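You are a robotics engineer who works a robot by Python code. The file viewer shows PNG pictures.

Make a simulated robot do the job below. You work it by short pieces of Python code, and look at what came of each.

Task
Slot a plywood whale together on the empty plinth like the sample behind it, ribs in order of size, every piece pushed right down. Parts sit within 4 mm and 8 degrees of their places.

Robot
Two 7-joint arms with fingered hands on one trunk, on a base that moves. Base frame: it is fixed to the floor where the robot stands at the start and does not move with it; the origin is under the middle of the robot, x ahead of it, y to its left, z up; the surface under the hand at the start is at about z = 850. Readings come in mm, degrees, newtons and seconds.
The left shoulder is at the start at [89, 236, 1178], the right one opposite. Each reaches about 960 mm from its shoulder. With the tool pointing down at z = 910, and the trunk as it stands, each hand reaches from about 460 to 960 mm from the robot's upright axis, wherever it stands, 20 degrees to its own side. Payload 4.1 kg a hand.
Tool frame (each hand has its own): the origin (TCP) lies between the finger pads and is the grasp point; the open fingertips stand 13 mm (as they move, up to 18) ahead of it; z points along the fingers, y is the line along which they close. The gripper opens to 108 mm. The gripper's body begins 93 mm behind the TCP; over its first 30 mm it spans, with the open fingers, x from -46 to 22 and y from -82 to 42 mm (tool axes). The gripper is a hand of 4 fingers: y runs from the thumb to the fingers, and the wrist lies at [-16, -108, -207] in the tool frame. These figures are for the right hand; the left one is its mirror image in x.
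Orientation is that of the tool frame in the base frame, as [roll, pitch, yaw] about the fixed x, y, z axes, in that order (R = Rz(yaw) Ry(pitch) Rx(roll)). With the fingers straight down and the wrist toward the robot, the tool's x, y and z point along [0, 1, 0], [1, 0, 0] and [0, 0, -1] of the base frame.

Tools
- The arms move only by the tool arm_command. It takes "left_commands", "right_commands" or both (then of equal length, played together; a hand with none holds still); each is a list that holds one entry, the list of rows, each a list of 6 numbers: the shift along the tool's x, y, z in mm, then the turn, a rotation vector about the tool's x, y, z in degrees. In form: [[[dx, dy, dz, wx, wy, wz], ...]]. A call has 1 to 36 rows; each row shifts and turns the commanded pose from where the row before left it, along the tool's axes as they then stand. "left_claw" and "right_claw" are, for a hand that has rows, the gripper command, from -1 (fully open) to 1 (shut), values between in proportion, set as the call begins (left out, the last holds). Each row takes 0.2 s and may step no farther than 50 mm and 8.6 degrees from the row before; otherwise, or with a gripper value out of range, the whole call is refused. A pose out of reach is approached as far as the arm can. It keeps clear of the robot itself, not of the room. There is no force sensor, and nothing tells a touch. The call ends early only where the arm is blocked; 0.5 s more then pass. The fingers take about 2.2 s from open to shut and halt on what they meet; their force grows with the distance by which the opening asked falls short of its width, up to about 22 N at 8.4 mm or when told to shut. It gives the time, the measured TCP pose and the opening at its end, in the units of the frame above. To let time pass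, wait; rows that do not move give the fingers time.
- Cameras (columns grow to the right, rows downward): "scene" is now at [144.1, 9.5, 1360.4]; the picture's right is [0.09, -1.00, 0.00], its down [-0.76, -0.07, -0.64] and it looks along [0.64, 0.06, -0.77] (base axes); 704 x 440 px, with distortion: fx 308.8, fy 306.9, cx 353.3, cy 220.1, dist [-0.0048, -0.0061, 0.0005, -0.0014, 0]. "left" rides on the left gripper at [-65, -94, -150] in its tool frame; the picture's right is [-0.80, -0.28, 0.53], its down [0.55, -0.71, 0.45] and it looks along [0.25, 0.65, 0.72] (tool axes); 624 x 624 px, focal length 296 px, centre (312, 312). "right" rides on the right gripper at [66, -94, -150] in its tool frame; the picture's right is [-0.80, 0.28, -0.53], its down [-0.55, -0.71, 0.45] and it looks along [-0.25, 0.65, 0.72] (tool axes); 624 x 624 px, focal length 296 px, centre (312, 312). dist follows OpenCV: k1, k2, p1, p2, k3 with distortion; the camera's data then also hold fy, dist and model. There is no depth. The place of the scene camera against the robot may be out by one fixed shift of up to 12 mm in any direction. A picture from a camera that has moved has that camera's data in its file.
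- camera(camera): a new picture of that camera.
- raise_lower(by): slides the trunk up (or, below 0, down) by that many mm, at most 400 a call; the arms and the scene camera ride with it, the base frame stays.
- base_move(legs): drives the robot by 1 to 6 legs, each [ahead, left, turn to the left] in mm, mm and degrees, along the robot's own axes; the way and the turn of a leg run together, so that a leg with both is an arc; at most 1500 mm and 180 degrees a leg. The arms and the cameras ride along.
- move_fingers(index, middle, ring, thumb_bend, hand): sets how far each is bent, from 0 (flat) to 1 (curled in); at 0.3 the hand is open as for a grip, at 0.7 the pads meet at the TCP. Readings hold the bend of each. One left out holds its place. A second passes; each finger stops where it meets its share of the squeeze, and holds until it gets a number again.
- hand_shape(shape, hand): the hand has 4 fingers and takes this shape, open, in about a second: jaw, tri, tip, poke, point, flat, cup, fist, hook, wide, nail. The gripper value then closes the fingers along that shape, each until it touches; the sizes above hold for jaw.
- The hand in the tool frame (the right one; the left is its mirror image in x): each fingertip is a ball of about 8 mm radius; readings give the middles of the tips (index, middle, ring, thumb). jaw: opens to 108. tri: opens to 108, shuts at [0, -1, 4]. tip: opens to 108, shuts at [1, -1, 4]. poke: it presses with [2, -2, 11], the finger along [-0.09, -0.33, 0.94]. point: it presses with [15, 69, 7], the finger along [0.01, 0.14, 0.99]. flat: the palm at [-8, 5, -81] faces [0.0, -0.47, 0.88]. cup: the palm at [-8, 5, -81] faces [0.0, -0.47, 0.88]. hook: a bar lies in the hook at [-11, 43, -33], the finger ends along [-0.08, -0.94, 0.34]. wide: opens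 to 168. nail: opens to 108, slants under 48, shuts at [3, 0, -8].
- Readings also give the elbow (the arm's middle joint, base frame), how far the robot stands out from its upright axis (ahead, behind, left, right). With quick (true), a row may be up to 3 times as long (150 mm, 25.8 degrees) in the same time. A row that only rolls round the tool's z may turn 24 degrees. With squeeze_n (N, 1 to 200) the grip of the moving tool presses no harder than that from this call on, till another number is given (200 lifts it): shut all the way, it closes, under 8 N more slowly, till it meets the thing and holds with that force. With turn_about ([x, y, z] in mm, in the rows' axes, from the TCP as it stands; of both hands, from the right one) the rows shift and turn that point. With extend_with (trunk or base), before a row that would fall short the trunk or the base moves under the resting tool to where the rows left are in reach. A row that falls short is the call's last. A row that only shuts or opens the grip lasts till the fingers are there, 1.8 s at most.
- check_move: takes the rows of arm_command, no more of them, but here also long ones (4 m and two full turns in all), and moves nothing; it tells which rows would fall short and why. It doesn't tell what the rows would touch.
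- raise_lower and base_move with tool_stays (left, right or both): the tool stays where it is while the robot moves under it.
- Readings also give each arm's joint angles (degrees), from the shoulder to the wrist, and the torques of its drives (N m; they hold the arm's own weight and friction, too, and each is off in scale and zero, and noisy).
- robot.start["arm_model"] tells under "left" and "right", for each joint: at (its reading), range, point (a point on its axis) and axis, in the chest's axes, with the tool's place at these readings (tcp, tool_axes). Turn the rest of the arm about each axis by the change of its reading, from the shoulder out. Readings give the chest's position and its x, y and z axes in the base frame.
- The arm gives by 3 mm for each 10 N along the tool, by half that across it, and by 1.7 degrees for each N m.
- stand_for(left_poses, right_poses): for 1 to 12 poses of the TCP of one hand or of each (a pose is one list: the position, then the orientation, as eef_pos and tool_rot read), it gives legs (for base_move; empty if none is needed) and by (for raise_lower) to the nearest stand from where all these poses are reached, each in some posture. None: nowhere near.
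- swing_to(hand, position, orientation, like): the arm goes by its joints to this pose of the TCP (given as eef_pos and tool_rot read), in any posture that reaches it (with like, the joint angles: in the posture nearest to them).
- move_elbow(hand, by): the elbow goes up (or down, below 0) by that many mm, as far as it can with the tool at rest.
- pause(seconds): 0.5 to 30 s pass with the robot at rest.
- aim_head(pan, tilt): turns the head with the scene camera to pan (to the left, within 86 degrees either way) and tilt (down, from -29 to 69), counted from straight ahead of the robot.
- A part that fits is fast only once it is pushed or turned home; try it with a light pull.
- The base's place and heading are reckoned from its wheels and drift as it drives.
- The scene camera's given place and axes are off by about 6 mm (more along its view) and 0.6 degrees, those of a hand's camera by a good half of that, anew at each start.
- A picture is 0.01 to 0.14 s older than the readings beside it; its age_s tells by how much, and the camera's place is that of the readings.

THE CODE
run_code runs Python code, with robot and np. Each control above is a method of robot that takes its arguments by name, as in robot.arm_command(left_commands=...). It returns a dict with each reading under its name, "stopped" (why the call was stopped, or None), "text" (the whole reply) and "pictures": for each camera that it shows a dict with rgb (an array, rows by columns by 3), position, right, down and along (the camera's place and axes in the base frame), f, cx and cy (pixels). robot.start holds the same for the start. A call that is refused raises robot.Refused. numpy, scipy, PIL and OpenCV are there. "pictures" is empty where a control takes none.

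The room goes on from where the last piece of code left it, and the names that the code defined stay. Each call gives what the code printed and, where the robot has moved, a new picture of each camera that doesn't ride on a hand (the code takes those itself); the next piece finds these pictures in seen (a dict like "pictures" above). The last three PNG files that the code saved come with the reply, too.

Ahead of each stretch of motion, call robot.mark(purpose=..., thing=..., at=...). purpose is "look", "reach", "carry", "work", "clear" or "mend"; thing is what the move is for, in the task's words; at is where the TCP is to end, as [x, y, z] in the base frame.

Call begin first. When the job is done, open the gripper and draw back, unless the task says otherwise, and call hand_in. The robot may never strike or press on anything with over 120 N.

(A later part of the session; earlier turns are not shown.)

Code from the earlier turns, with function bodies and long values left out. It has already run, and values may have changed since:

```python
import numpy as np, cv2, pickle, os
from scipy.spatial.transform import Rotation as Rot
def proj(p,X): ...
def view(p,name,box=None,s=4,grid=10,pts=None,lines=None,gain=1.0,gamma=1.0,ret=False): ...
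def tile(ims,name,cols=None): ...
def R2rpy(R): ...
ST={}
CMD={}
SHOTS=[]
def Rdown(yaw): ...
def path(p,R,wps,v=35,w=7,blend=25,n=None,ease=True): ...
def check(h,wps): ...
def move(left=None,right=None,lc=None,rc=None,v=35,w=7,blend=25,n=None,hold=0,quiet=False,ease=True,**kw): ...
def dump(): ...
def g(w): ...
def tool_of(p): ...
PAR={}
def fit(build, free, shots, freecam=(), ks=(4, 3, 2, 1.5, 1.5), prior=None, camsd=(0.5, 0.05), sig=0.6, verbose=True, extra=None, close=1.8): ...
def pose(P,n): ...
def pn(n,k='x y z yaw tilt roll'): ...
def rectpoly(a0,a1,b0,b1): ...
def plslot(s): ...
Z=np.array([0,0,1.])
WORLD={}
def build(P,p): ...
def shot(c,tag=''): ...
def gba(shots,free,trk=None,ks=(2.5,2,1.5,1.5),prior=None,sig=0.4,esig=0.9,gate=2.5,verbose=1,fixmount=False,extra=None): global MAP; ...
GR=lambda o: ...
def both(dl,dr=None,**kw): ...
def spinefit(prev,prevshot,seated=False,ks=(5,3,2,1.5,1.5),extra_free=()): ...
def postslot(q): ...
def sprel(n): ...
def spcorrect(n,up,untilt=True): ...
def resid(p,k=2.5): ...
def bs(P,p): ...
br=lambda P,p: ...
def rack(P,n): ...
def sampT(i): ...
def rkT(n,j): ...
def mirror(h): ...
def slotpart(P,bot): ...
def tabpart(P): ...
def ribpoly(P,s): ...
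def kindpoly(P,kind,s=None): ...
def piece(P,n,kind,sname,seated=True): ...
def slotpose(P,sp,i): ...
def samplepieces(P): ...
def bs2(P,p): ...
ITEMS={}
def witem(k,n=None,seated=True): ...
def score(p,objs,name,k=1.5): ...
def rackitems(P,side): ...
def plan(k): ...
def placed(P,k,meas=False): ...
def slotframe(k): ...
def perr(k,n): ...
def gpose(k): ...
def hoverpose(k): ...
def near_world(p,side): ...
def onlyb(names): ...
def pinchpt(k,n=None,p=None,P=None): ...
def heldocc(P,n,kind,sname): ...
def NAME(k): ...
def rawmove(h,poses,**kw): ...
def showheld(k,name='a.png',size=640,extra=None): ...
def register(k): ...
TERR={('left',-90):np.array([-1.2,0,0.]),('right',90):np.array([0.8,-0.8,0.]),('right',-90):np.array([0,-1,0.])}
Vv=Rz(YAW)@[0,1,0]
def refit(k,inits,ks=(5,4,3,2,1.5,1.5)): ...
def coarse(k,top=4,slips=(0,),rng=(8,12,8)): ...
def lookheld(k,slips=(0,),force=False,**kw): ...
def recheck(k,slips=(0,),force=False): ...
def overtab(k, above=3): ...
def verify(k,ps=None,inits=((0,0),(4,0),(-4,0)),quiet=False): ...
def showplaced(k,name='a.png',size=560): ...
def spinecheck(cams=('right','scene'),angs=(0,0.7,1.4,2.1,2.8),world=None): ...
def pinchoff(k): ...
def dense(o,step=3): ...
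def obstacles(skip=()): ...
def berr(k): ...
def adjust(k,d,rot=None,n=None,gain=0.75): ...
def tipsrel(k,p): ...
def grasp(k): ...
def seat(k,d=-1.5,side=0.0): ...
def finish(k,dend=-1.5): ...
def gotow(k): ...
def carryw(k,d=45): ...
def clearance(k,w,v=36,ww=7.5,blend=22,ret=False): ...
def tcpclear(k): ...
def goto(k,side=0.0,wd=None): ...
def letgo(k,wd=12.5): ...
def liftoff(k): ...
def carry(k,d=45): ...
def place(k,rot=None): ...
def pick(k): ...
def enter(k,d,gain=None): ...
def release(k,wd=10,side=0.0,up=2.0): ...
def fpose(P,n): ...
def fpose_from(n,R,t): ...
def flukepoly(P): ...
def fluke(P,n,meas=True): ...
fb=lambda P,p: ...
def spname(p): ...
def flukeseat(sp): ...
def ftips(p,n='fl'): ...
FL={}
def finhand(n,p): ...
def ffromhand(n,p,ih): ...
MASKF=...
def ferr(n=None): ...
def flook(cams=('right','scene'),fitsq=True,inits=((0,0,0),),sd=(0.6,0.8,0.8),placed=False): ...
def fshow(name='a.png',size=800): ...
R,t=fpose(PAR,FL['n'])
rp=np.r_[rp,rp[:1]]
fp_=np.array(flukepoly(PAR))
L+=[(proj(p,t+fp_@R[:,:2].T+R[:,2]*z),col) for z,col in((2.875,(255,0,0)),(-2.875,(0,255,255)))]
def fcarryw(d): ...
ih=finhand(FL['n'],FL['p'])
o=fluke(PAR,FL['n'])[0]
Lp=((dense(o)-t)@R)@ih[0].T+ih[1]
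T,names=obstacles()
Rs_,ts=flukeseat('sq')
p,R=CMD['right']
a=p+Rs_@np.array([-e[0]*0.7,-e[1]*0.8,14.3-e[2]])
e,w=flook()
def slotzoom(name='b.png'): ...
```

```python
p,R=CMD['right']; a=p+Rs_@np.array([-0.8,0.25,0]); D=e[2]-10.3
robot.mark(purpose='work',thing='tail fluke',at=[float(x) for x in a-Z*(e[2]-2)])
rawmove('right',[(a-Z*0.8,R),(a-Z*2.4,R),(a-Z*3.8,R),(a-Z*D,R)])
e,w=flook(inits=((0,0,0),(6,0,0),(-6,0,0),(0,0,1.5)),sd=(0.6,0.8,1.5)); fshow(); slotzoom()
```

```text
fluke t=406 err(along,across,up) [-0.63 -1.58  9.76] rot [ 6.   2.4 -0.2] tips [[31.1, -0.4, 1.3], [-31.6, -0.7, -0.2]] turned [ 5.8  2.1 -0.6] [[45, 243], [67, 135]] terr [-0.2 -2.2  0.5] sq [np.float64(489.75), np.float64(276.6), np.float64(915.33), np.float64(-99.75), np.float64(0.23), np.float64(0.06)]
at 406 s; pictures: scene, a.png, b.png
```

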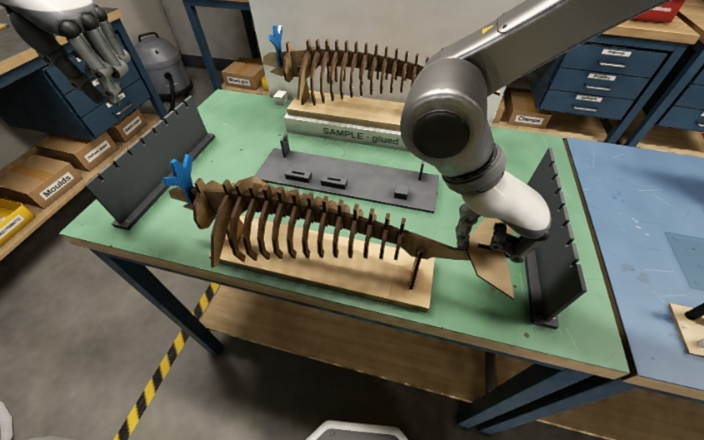

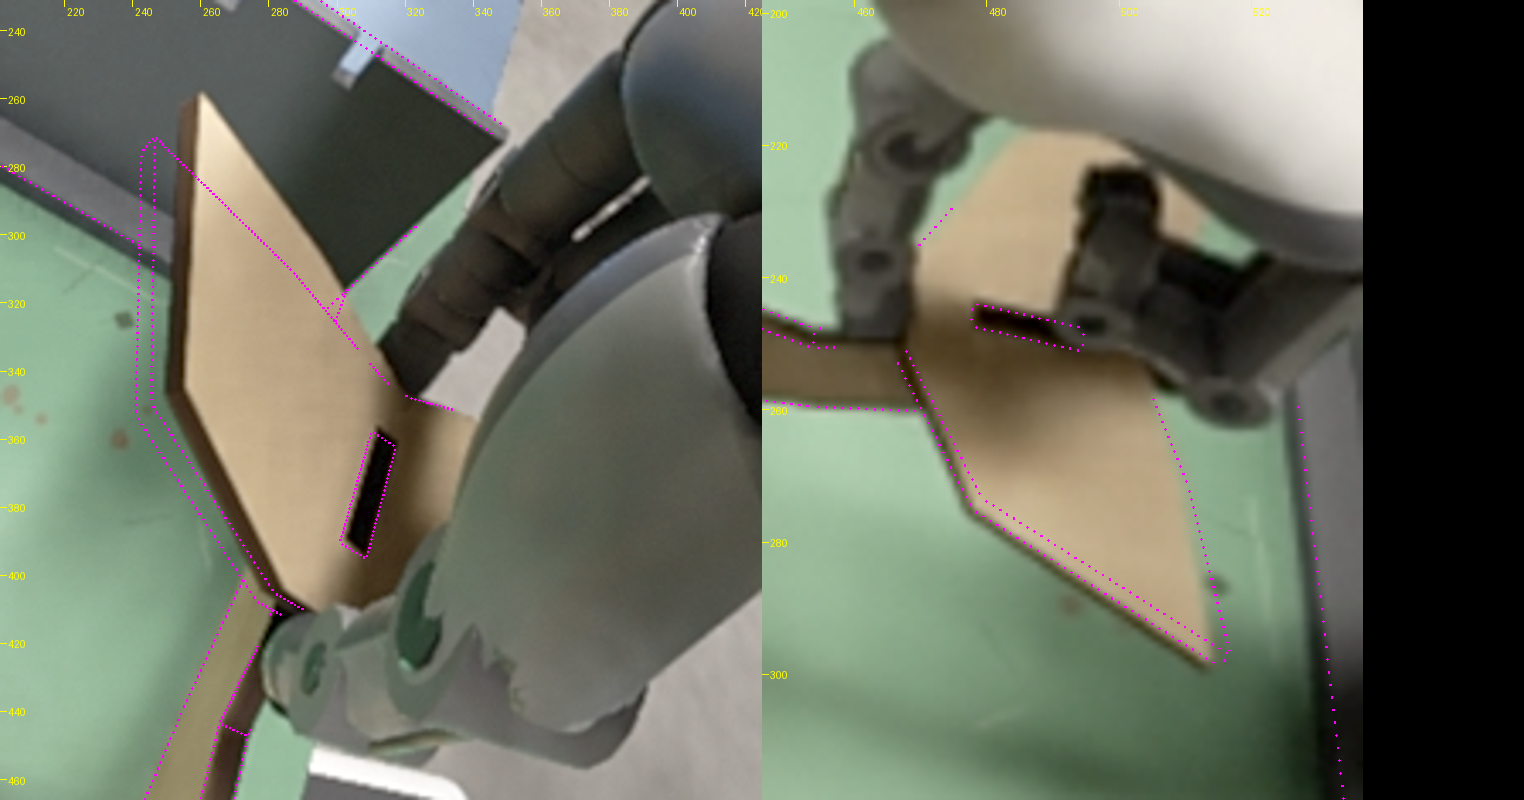

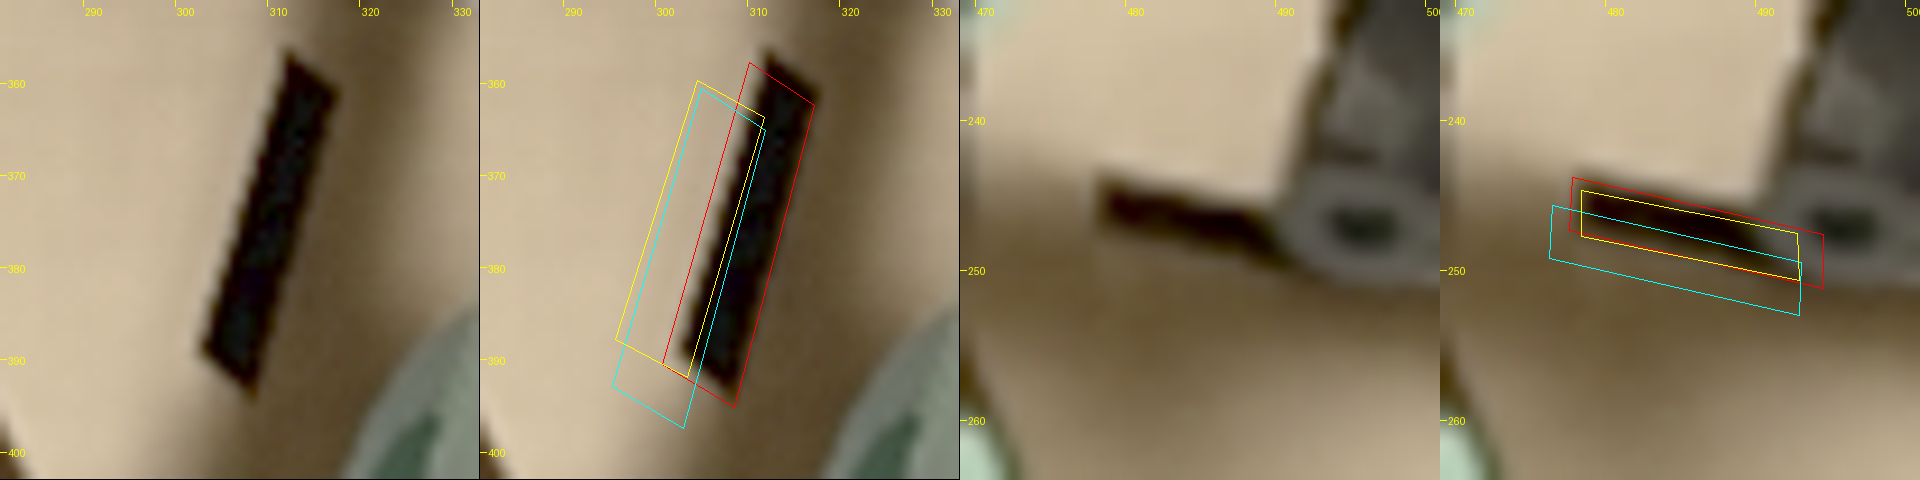

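```python
src='''
def frefit(prevn,prevp,inits,sd=(0.6,0.8,1.5)):
    ps=FL['ps']; n=FL['n']; ih=finhand(prevn,prevp); tp=ftips(prevp,prevn)
    P_,R_=tool_of(ps[0]); W=P_+np.array(ps[0]['st']['right_fingertips'],float)[[0,3]]@R_.T
    def ex(P):
        R,t=fpose(P,n); return (((W-t)@R-tp)/np.array(sd)).ravel()
    best=None
    for ro,pi,dz in inits:
        ffromhand(n,ps[0],ih); R,t=fpose(PAR,n); fpose_from(n,R@Rot.from_rotvec([ro,pi,0],degrees=True).as_matrix(),t+Z*dz)
        fit(onlyb([n]),pn(n),ps,ks=(4,3,2,1.5,1.5),verbose=False,extra=ex)
        sc=np.array([score(p,build(PAR,p),n) for p in ps]); val=sc[:,0].sum()-0.25*sc[:,1].sum()
        if best is None or val>best[0]: best=(val,sc,{f:PAR[f] for f in pn(n)})
    PAR.update(best[2]); FL['q']=best[1][0,0]/max(best[1][0,1],1); e,w=ferr(); R,t=fpose(PAR,n); Rs_,ts=flukeseat('sq')
    print('err',e,'rot',w.round(1),'tips',ftips(ps[0],n).round(1).tolist(),best[1].round().astype(int).tolist())
    print(' lower slot edges (across, above shoulder):',[(Rs_.T@(t+R[:,1]*s*PAR['fk_w']-R[:,2]*2.875-ts)+[0,0,2.875])[1:].round(2).tolist() for s in(-1,1)],'centre',(Rs_.T@(t-ts)).round(2))
    return e,w
'''
exec(src)
pp_=[p for p in SHOTS if p['tag']=='held fluke' and p['cam']=='right'][-2]; FL0=('f%d'%pp_['id'],pp_)
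e,w=frefit(*FL0,[(r_,0,0) for r_ in(12,16,20,24,28)]); fshow(); slotzoom()
```

```text
err [ 0.04 -0.2  11.29] rot [18.5 -0.2  0.3] tips [[30.5, -1.8, -1.0], [-32.1, -1.2, 0.2]] [[218, 245], [37, 135]]
 lower slot edges (across, above shoulder): [[-3.08, 10.32], [2.68, 12.25]] centre [ 0.03 -1.12 11.14]
at 406 s; pictures: a.png, b.png
```

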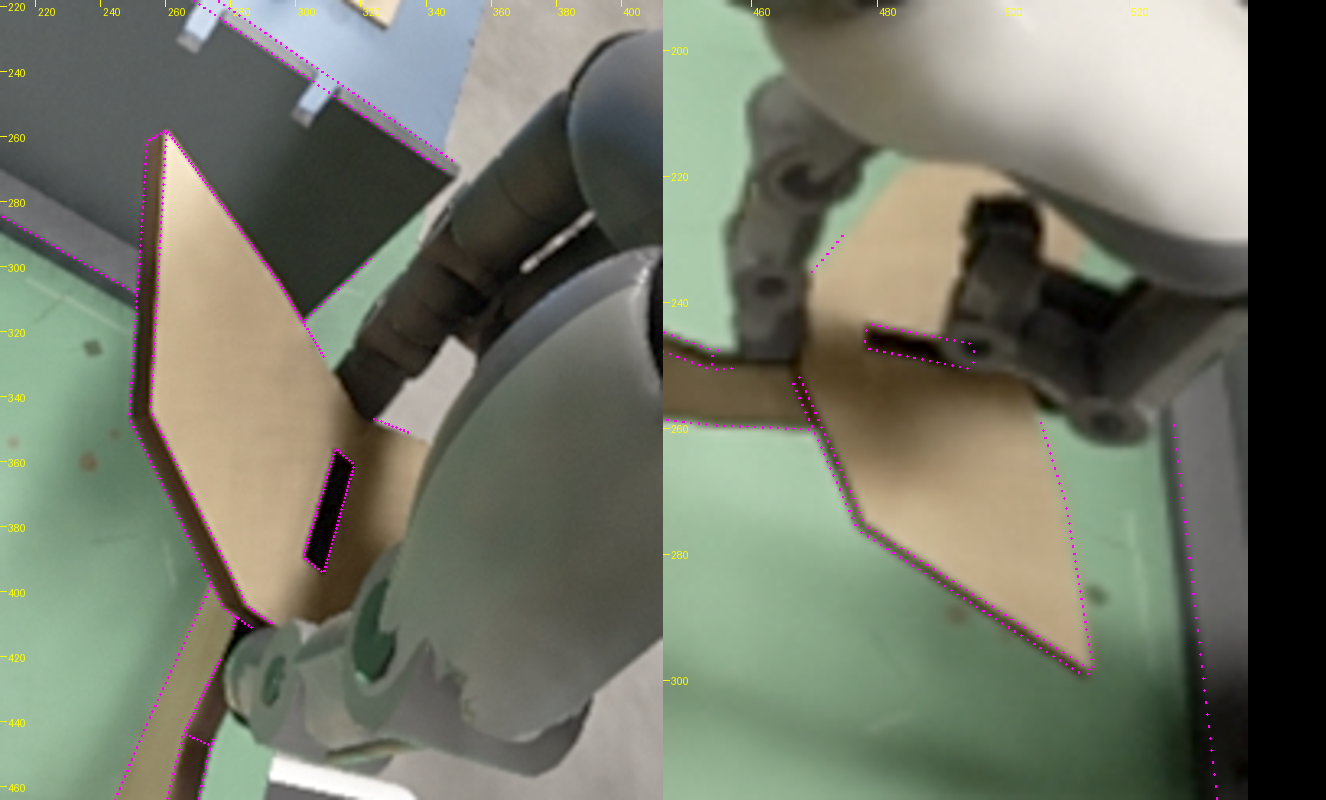

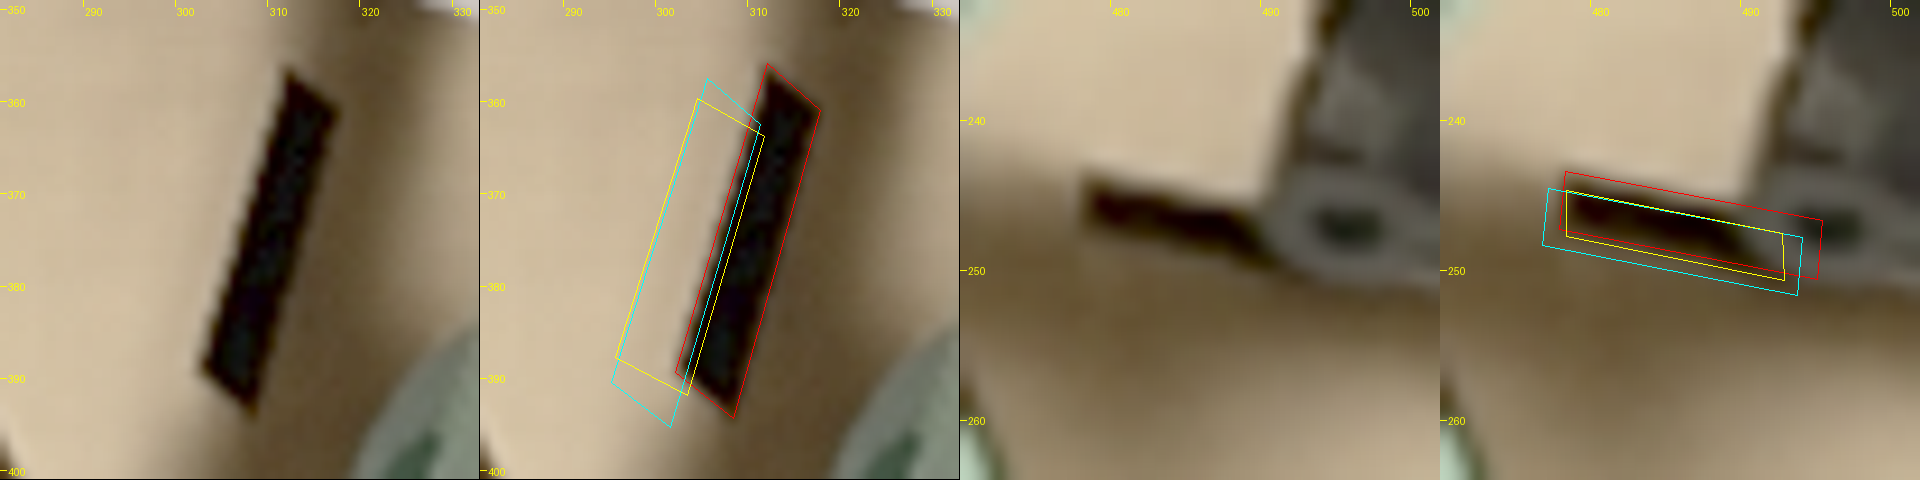

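```python
p,R=CMD['right']; a=p+Rs_@np.array([0,1.3,-0.3])
rawmove('right',[((a+p)/2,R),(a,R)])
prev=(FL['n'],FL['p'])
e,w=flook(); e,w=frefit(*prev,[(r_,0,0) for r_ in(6,0,-5,-10,-14,-18,-22)]); fshow(); slotzoom()
```

```text
fluke t=407 err(along,across,up) [0.28 0.79 9.93] rot [16.5 -0.8  1.2] tips [[30.4, -2.3, -0.9], [-32.2, -0.5, 1.0]] turned [-2.1 -0.5  1.1] [[86, 243], [33, 133]] terr [-0.3 -2.2  0.1] sq [np.float64(489.73), np.float64(276.66), np.float64(915.26), np.float64(-99.73), np.float64(0.14), np.float64(0.08)]
err [0.1  0.27 9.87] rot [10.1  0.9  0.1] tips [[30.6, -1.3, -0.3], [-32.1, -1.2, -0.0]] [[212, 243], [90, 133]]
 lower slot edges (across, above shoulder): [[-2.72, 9.33], [3.26, 10.4]] centre [ 0.15 -0.23  9.82]
at 407 s; pictures: scene, a.png, b.png
```

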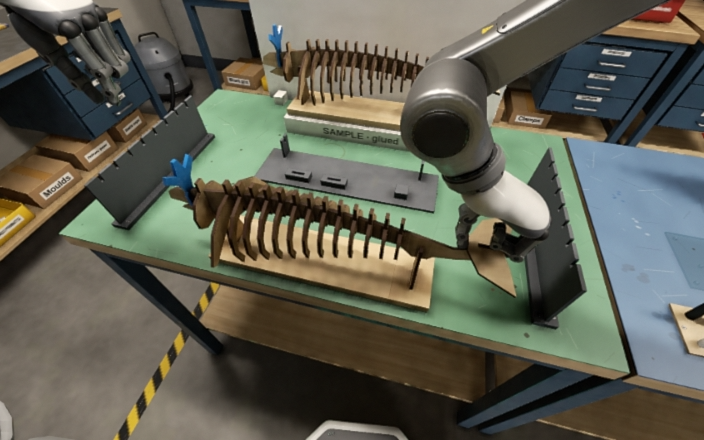

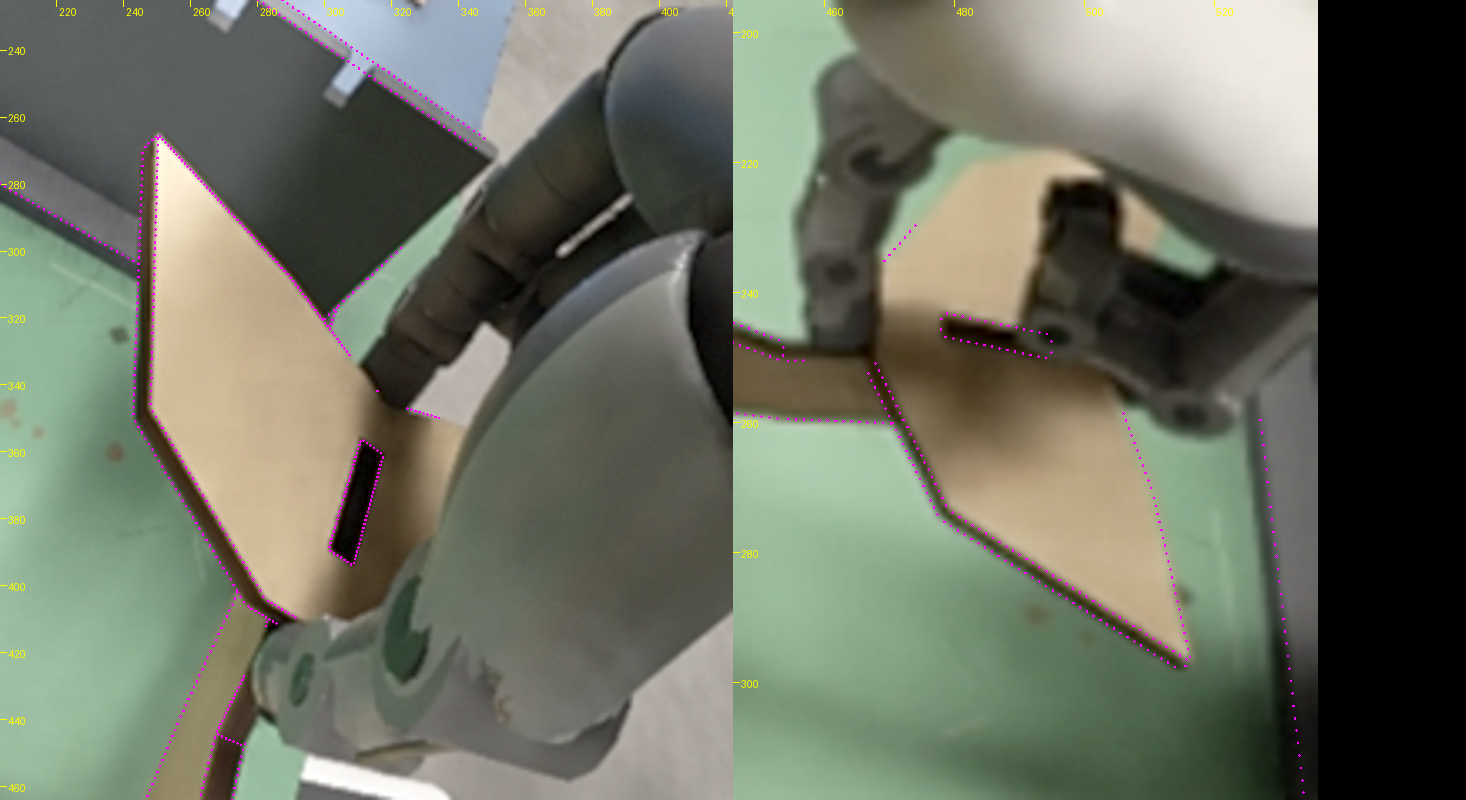

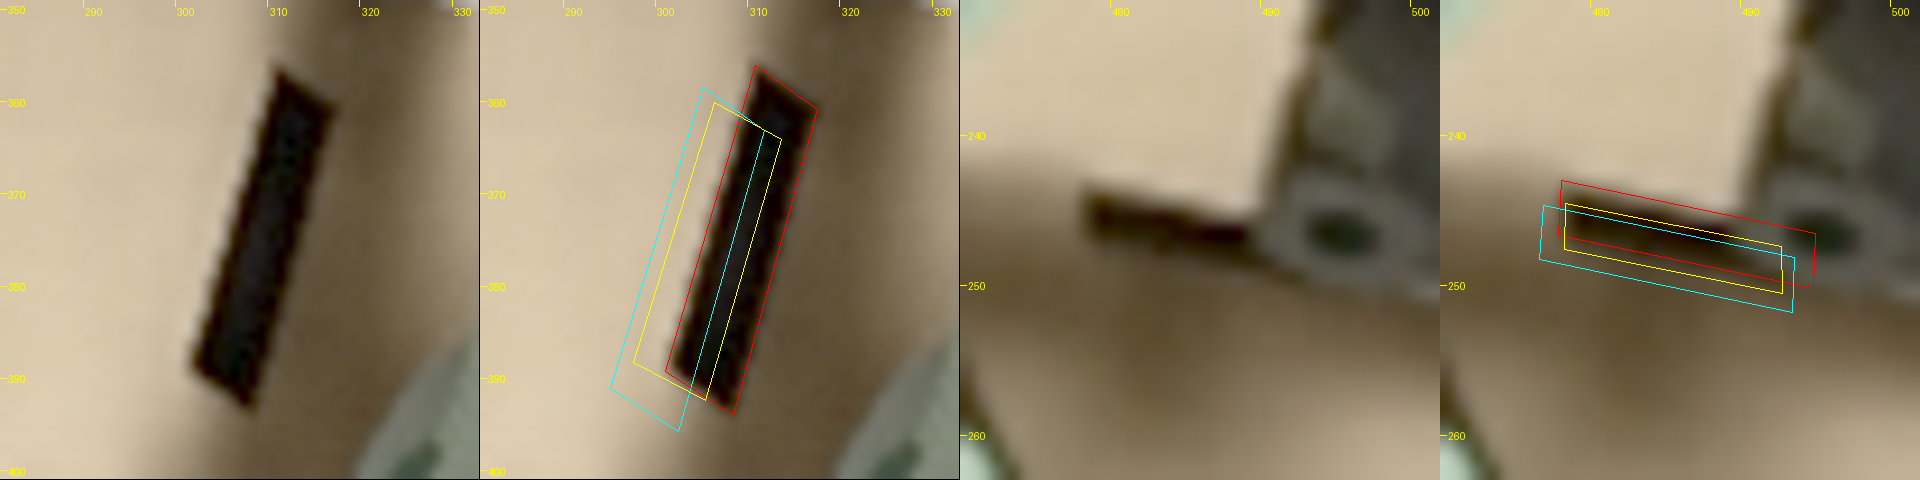

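```python
p,R=CMD['right']; a=p+Rs_@np.array([0,0.45,0])
rawmove('right',[(a-Z*0.6,R),(a-Z*1.6,R),(a-Z*2.8,R),(a-Z*4.2,R)])
prev=(FL['n'],FL['p'])
e,w=flook(); e,w=frefit(*prev,[(r_,0,0) for r_ in(4,0,-4,-7,-10,-13)]+[(-6,0,2)]); fshow()
```

```text
fluke t=408 err(along,across,up) [0.49 0.31 5.03] rot [ 4.8  0.5 -0.4] tips [[30.4, -1.0, -0.5], [-32.2, -1.2, 0.1]] turned [-5.6 -0.4 -0.3] [[177, 213], [110, 124]] terr [ 0.5 -2.6 -0.3] sq [np.float64(489.19), np.float64(276.66), np.float64(915.32), np.float64(-99.61), np.float64(-0.15), np.float64(0.08)]
err [0.45 0.4  5.09] rot [ 5.1  0.6 -0.2] tips [[30.5, -1.2, -0.6], [-32.2, -1.2, 0.0]] [[178, 213], [110, 124]]
 lower slot edges (across, above shoulder): [[-2.62, 4.82], [3.43, 5.36]] centre [0.48 0.15 5.08]
at 408 s; pictures: scene, a.png
```

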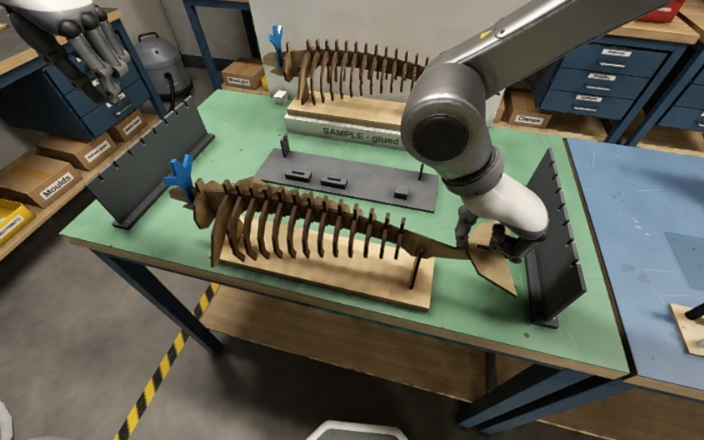

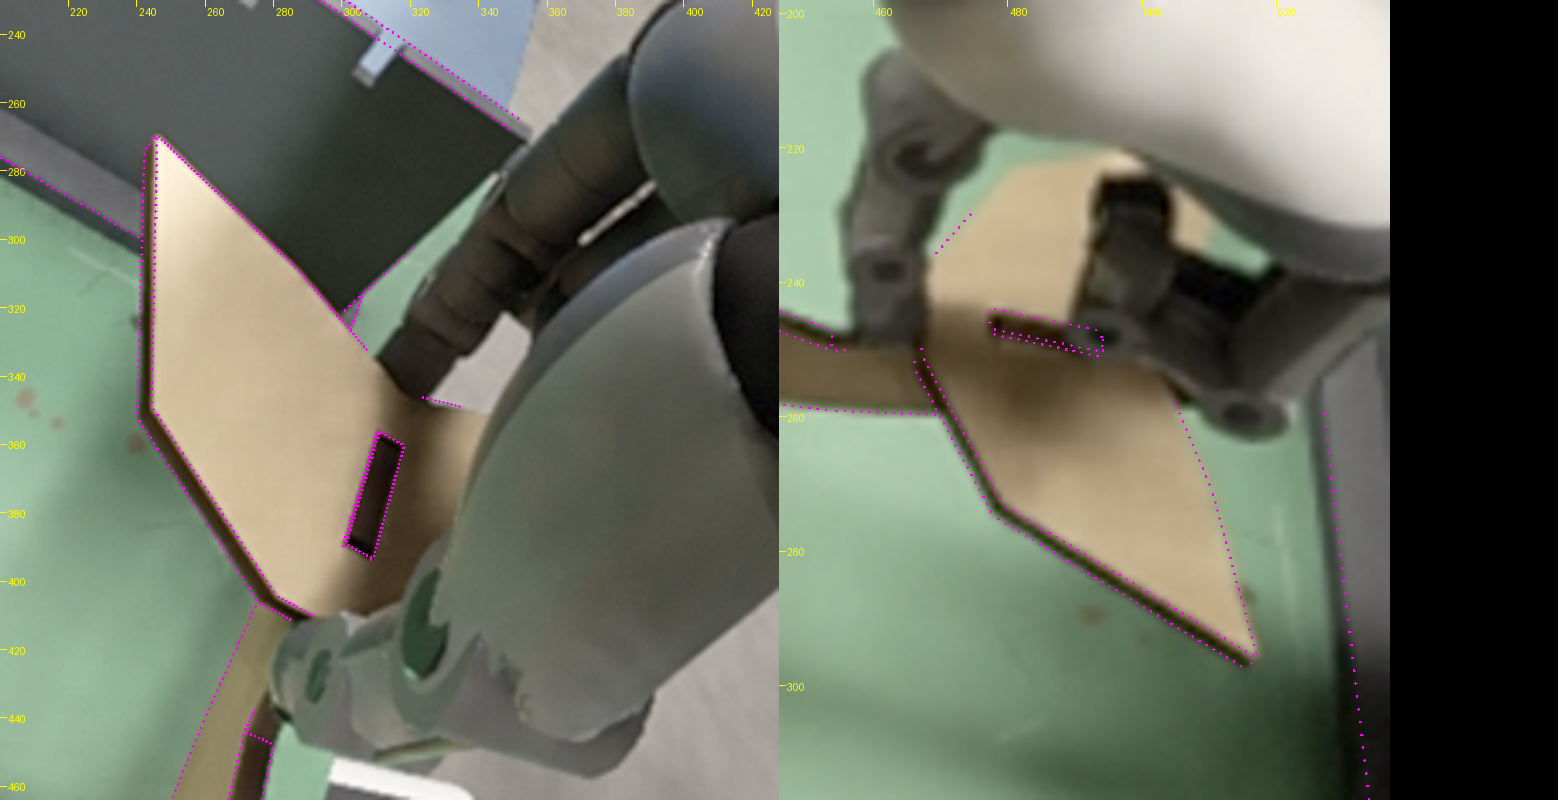

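```python
p,R=CMD['right']
rawmove('right',[(p-Z*0.8,R),(p-Z*1.6,R)]); p,R=CMD['right']
robot.mark(purpose='clear',thing='tail fluke',at=[float(x) for x in p+Z*40])
rawmove('right',[(p,R),(p,R),(p+Z*1,R)],right_claw=g(64)); print(ST['right_fingertips'])
def fverify(cams=('right','scene')):
    ps=[shot(c_,'check fluke') for c_ in cams]; n='f%d'%ps[0]['id']; fpose_from(n,*flukeseat('sq'))
    for p in ps:
        near_world(p,'none'); p['world']['fluke']=('fluke',(n,False))
        if p['cam']=='right': p['mask']=MASKF
    pr={f:(PAR[f],0.7 if f[-1] in 'xy' else 0.2 if f[-1]=='z' else 1.0 if f=='sqtilt' else 0.3) for f in pn('sq')}
    gba(ps,pn('sq'),ks=(4,3,2,1.5),fixmount=True,verbose=1,prior=pr)
    for p in ps: p['world']['fluke']=('fluke',(n,True))
    best=None
    for ro,dz in[(r_,z_) for r_ in(-4,0,4) for z_ in(0,3)]:
        R,t=flukeseat('sq'); fpose_from(n,R@Rot.from_rotvec([ro,0,0],degrees=True).as_matrix(),t+Z*dz)
        fit(onlyb([n]),pn(n),ps,ks=(3,2,1.5,1.5),verbose=False)
        sc=np.array([score(p,build(PAR,p),n) for p in ps]); val=sc[:,0].sum()-0.25*sc[:,1].sum()
        if best is None or val>best[0]: best=(val,sc,{f:PAR[f] for f in pn(n)})
    PAR.update(best[2]); FL.update(n=n,p=ps[0],ps=ps); e,w=ferr(); print('fluke',e,w.round(1),best[1].round().astype(int).tolist()); return e,w
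e,w=fverify(); fshow(); print(ftips(FL['p'],FL['n']))
```

```text
[[0.0, 39.8, 4.7], [-10.2, -4.7, -50.9], [-27.1, -7.3, -60.0], [-3.7, -40.3, 2.9]]
sqx=489.44(0.26) sqy=276.41(0.20) sqz=915.32(0.18) sqyaw=-99.62(0.04) sqtilt=0.29(0.10) sqroll=0.07(0.04)
fluke [0.26 0.12 0.08] [-0.4 -0.3 -0.2] [[179, 216], [106, 130]]
[[ 44.29  -0.26   3.35]
 [-35.89  -0.61   5.32]]
at 411 s; pictures: scene, a.png
```

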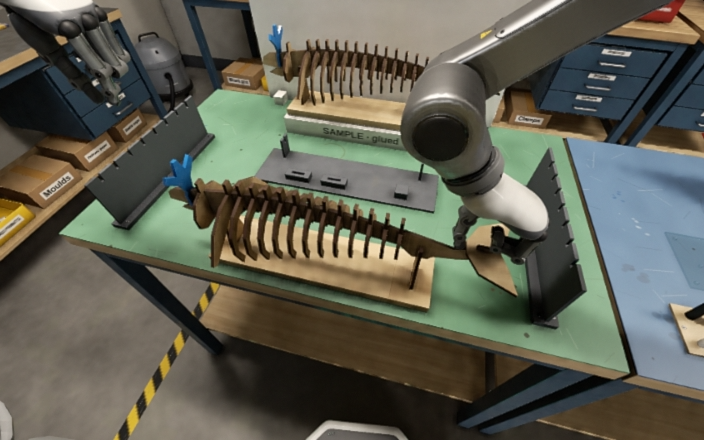

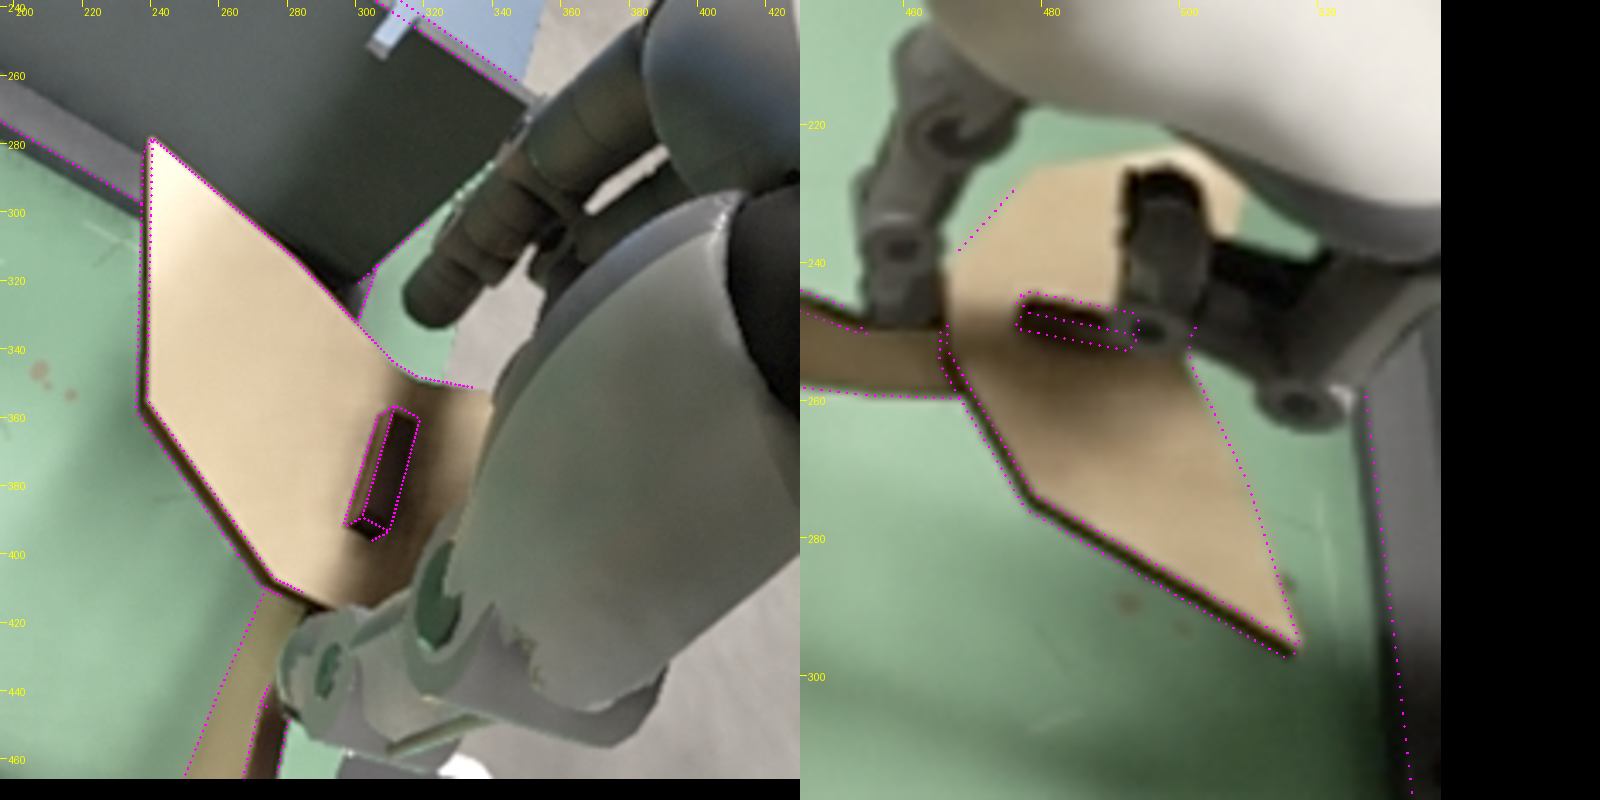

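```python
WORLD['fluke']=('fluke',(FL['n'],False))
p,R=CMD['right']; end=np.array([470,-330,1150.]); Re=Rdown(25)
w=[(p+Z*70,R),(end,Re)]; print(check('right',w)[:22])
robot.mark(purpose='clear',thing='tail fluke',at=[float(x) for x in end])
rawmove('right',[(p+Z*z,R) for z in(4,16,36)])
pl_,Rl=CMD['left']
move(right=w,left=[(pl_+np.array([5,45,0.]),Rl)],rc=-1,lc=-1,v=30,w=6,blend=22,hold=2)
ps=[shot(c_,'final') for c_ in('left','scene')]
for p in ps: near_world(p,'none')
pr={f:(PAR[f],0.7 if f[-1] in 'xy' else 0.5 if f[-1]=='z' else 1.0 if f=='sqtilt' else 0.3) for f in pn('sq')}
gba(ps,pn('sq'),ks=(4,3,2,1.5),fixmount=True,verbose=1,prior=pr); print(sprel('sq'))
for kk in sorted(ITEMS,key=lambda k_:ITEMS[k_]['i']): verify(kk,ps=ps,inits=((0,0),(0,4)))
view(ps[1],'a.png',(150,10,530,330),4,20,gamma=0.75)
view(ps[0],'b.png',(200,120,500,470),3,20,gamma=0.75)
```

```text
every row is in reach

left t=414.0 pos [ 508.2  429.7 1161.4] rot [178.2  -0.1  -9.5] err [-1.8 -0.3  1.4] [-0.12 -0.24 -0.02] w=106.4
right t=414.0 pos [ 469.8 -331.2 1150.7] rot [179.6  -0.1  25. ] err [-0.2 -1.2  0.7] [-0.32 -0.26 -0.  ] w=106.1
sqx=489.51(0.30) sqy=276.56(0.30) sqz=915.38(0.34) sqyaw=-99.60(0.08) sqtilt=0.44(0.23) sqroll=0.05(0.12)
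[[ -0.63 -15.64  -0.44]
 [ -0.1  -15.31  -0.56]]
R0 slot 0 offset [ 0.14 -0.13 -0.1 ] rot [ 0.4 -0.3  0.6] [[101, 139], [65, 102]]
R5 slot 1 offset [0.08 0.61 0.16] rot [-0.1  2.2 -0.3] [[49, 80], [62, 86]]
L7 slot 2 offset [0.01 0.18 0.4 ] rot [ 0.3  0.1 -0.3] [[130, 190], [135, 173]]
R6 slot 3 offset [-0.19 -0.02  0.04] rot [-0.  -0.   0.4] [[64, 120], [98, 146]]
L4 slot 4 offset [ 0.11  0.07 -0.06] rot [-0.1  0.1 -0.7] [[52, 113], [103, 139]]
R3 slot 5 offset [-0.13  0.18  0.03] rot [-0.4  0.3  0.4] [[48, 100], [100, 128]]
L1 slot 6 offset [ 0.11  0.12 -0.03] rot [ 0.5  0.5 -0.4] [[31, 85], [91, 114]]
L6 slot 7 offset [-0.12  0.29  0.05] rot [ 0.3  0.5 -0.5] [[23, 84], [89, 107]]
R2 slot 8 offset [0.11 0.33 0.08] rot [ 0.2  0.3 -0.3] [[15, 79], [83, 100]]
L3 slot 9 offset [0.06 0.22 0.01] rot [ 0.2  0.3 -0.2] [[16, 77], [69, 90]]
R4 slot 10 offset [0.04 0.84 0.02] rot [ 0.2  0.4 -0.3] [[7, 66], [52, 82]]
L0 slot 11 offset [-0.04  0.25 -0.04] rot [0.1 0.3 0.2] [[6, 53], [43, 71]]
L5 slot 12 offset [-0.02  0.43 -0.07] rot [-0.1  0.6 -0.1] [[4, 44], [38, 65]]
R1 slot 13 offset [ 0.01  0.2  -0.07] rot [ 1.   2.6 -0.4] [[13, 40], [47, 58]]
L2 slot 14 offset [ 0.03 -0.04 -0.23] rot [ 0.6 -0.   0.1] [[5, 30], [34, 38]]
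at 414 s; pictures: scene, a.png, b.png
```

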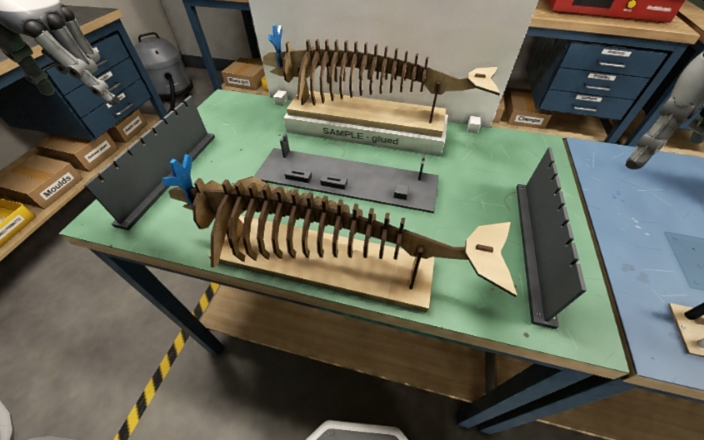

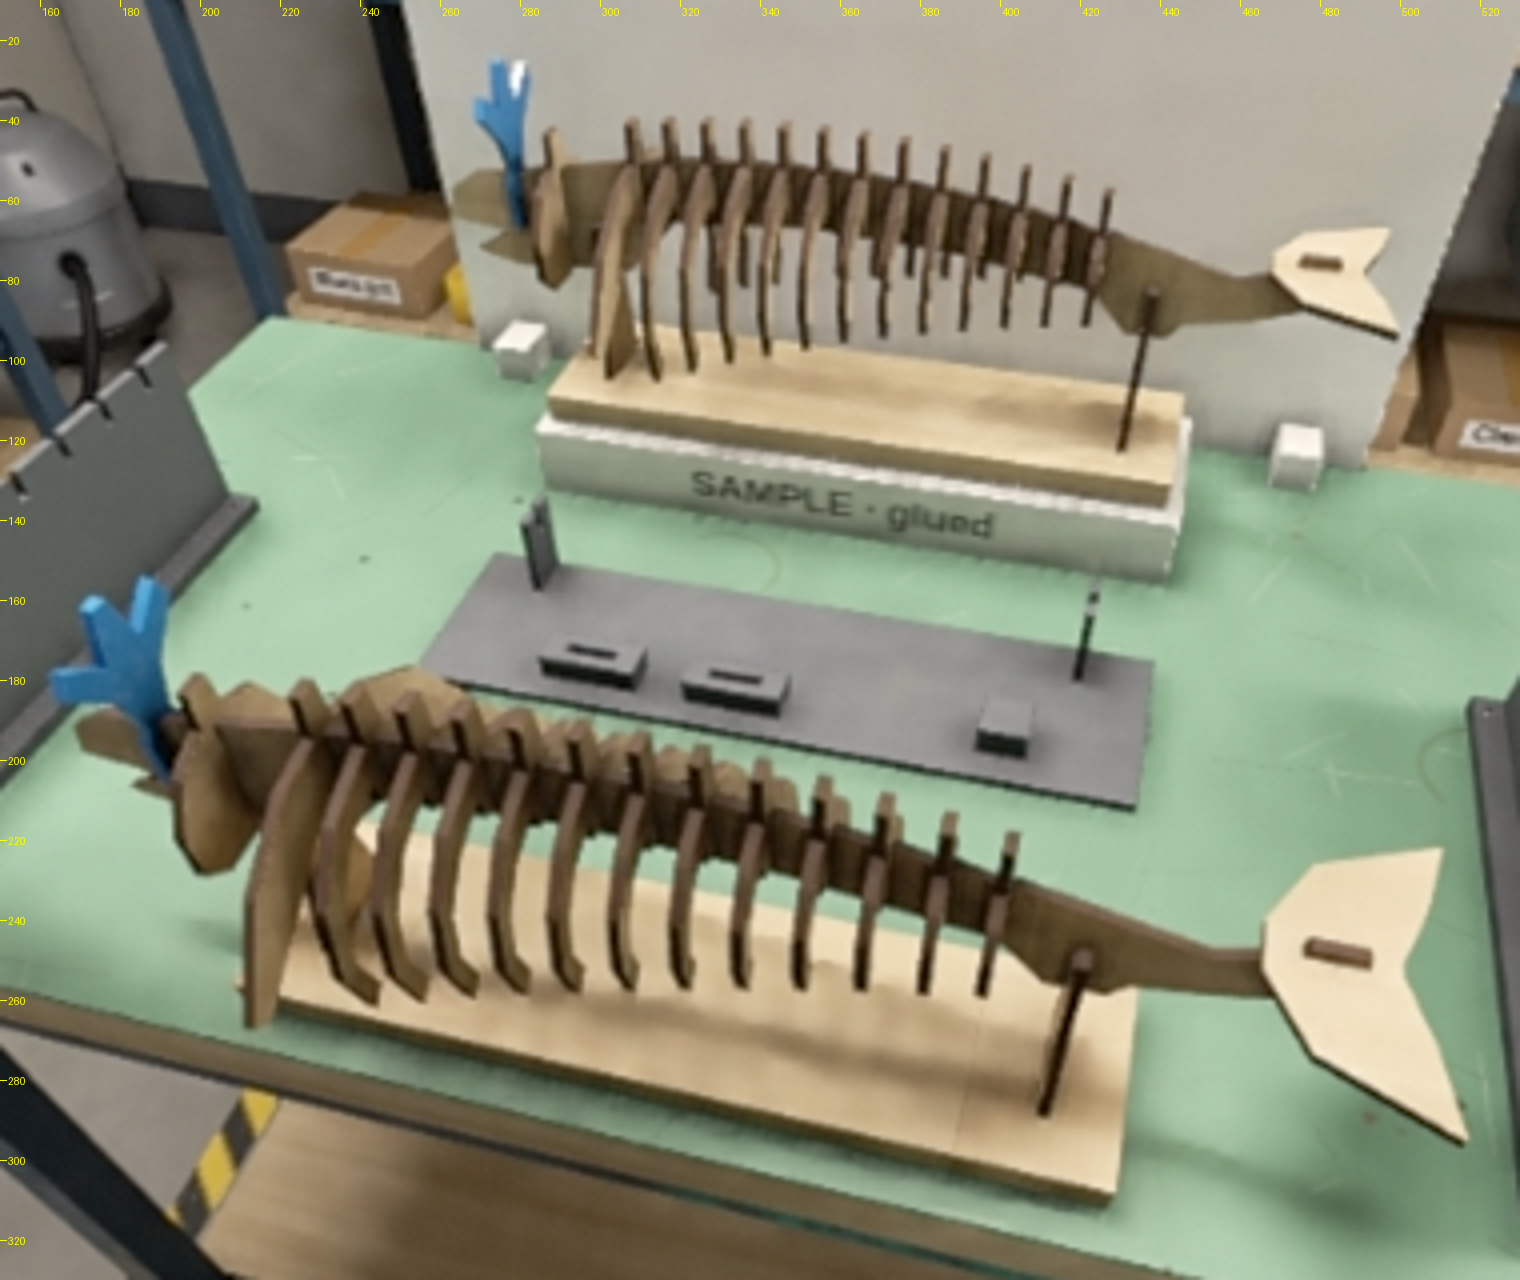

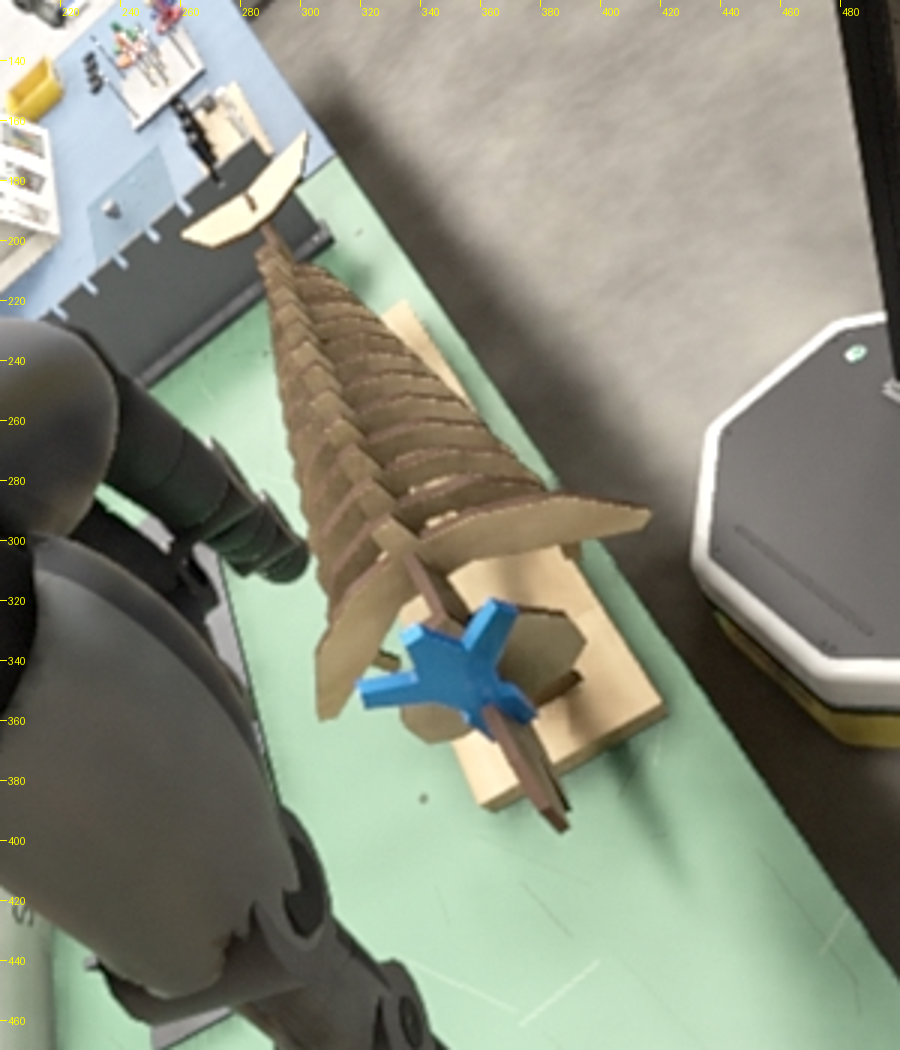

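```python
n=FL['n']
for p in ps: p['world']['fluke']=('fluke',(n,True))
fit(onlyb([n]),pn(n),ps,ks=(3,2,1.5),verbose=False); print('fluke',*ferr(n),[np.round(score(p,build(PAR,p),n)) for p in ps])
keep={f:PAR[f] for f in pn('q1')+pn('q2')}
fit(onlyb(['q1','q2']),pn('q1','z tilt roll')+pn('q2','z tilt roll'),ps,ks=(3,2,1.5),prior={f:(keep[f],2) for f in keep})
print('plinth slots',plslot(-1),plslot(1)); dump()
```

```text
fluke [ 0.72  0.63 -0.58] [-0.19 -1.52 -0.17] [array([59., 91.]), array([148., 165.])]
q1z=871.63(1.06) q1tilt=-0.58(0.56) q1roll=-0.35(0.91) q2z=872.45(1.85) q2tilt=-0.03(0.19) q2roll=0.31(0.85)
  n,med {368: (5, 0.13), 369: (69, 0.16)}
plinth slots [488.84 277.32 872.74] [430.28 -68.1  872.74]
at 414 s; pictures: none, as the robot has not moved
```

Request:
hand_in()

```text
Handed in.
```

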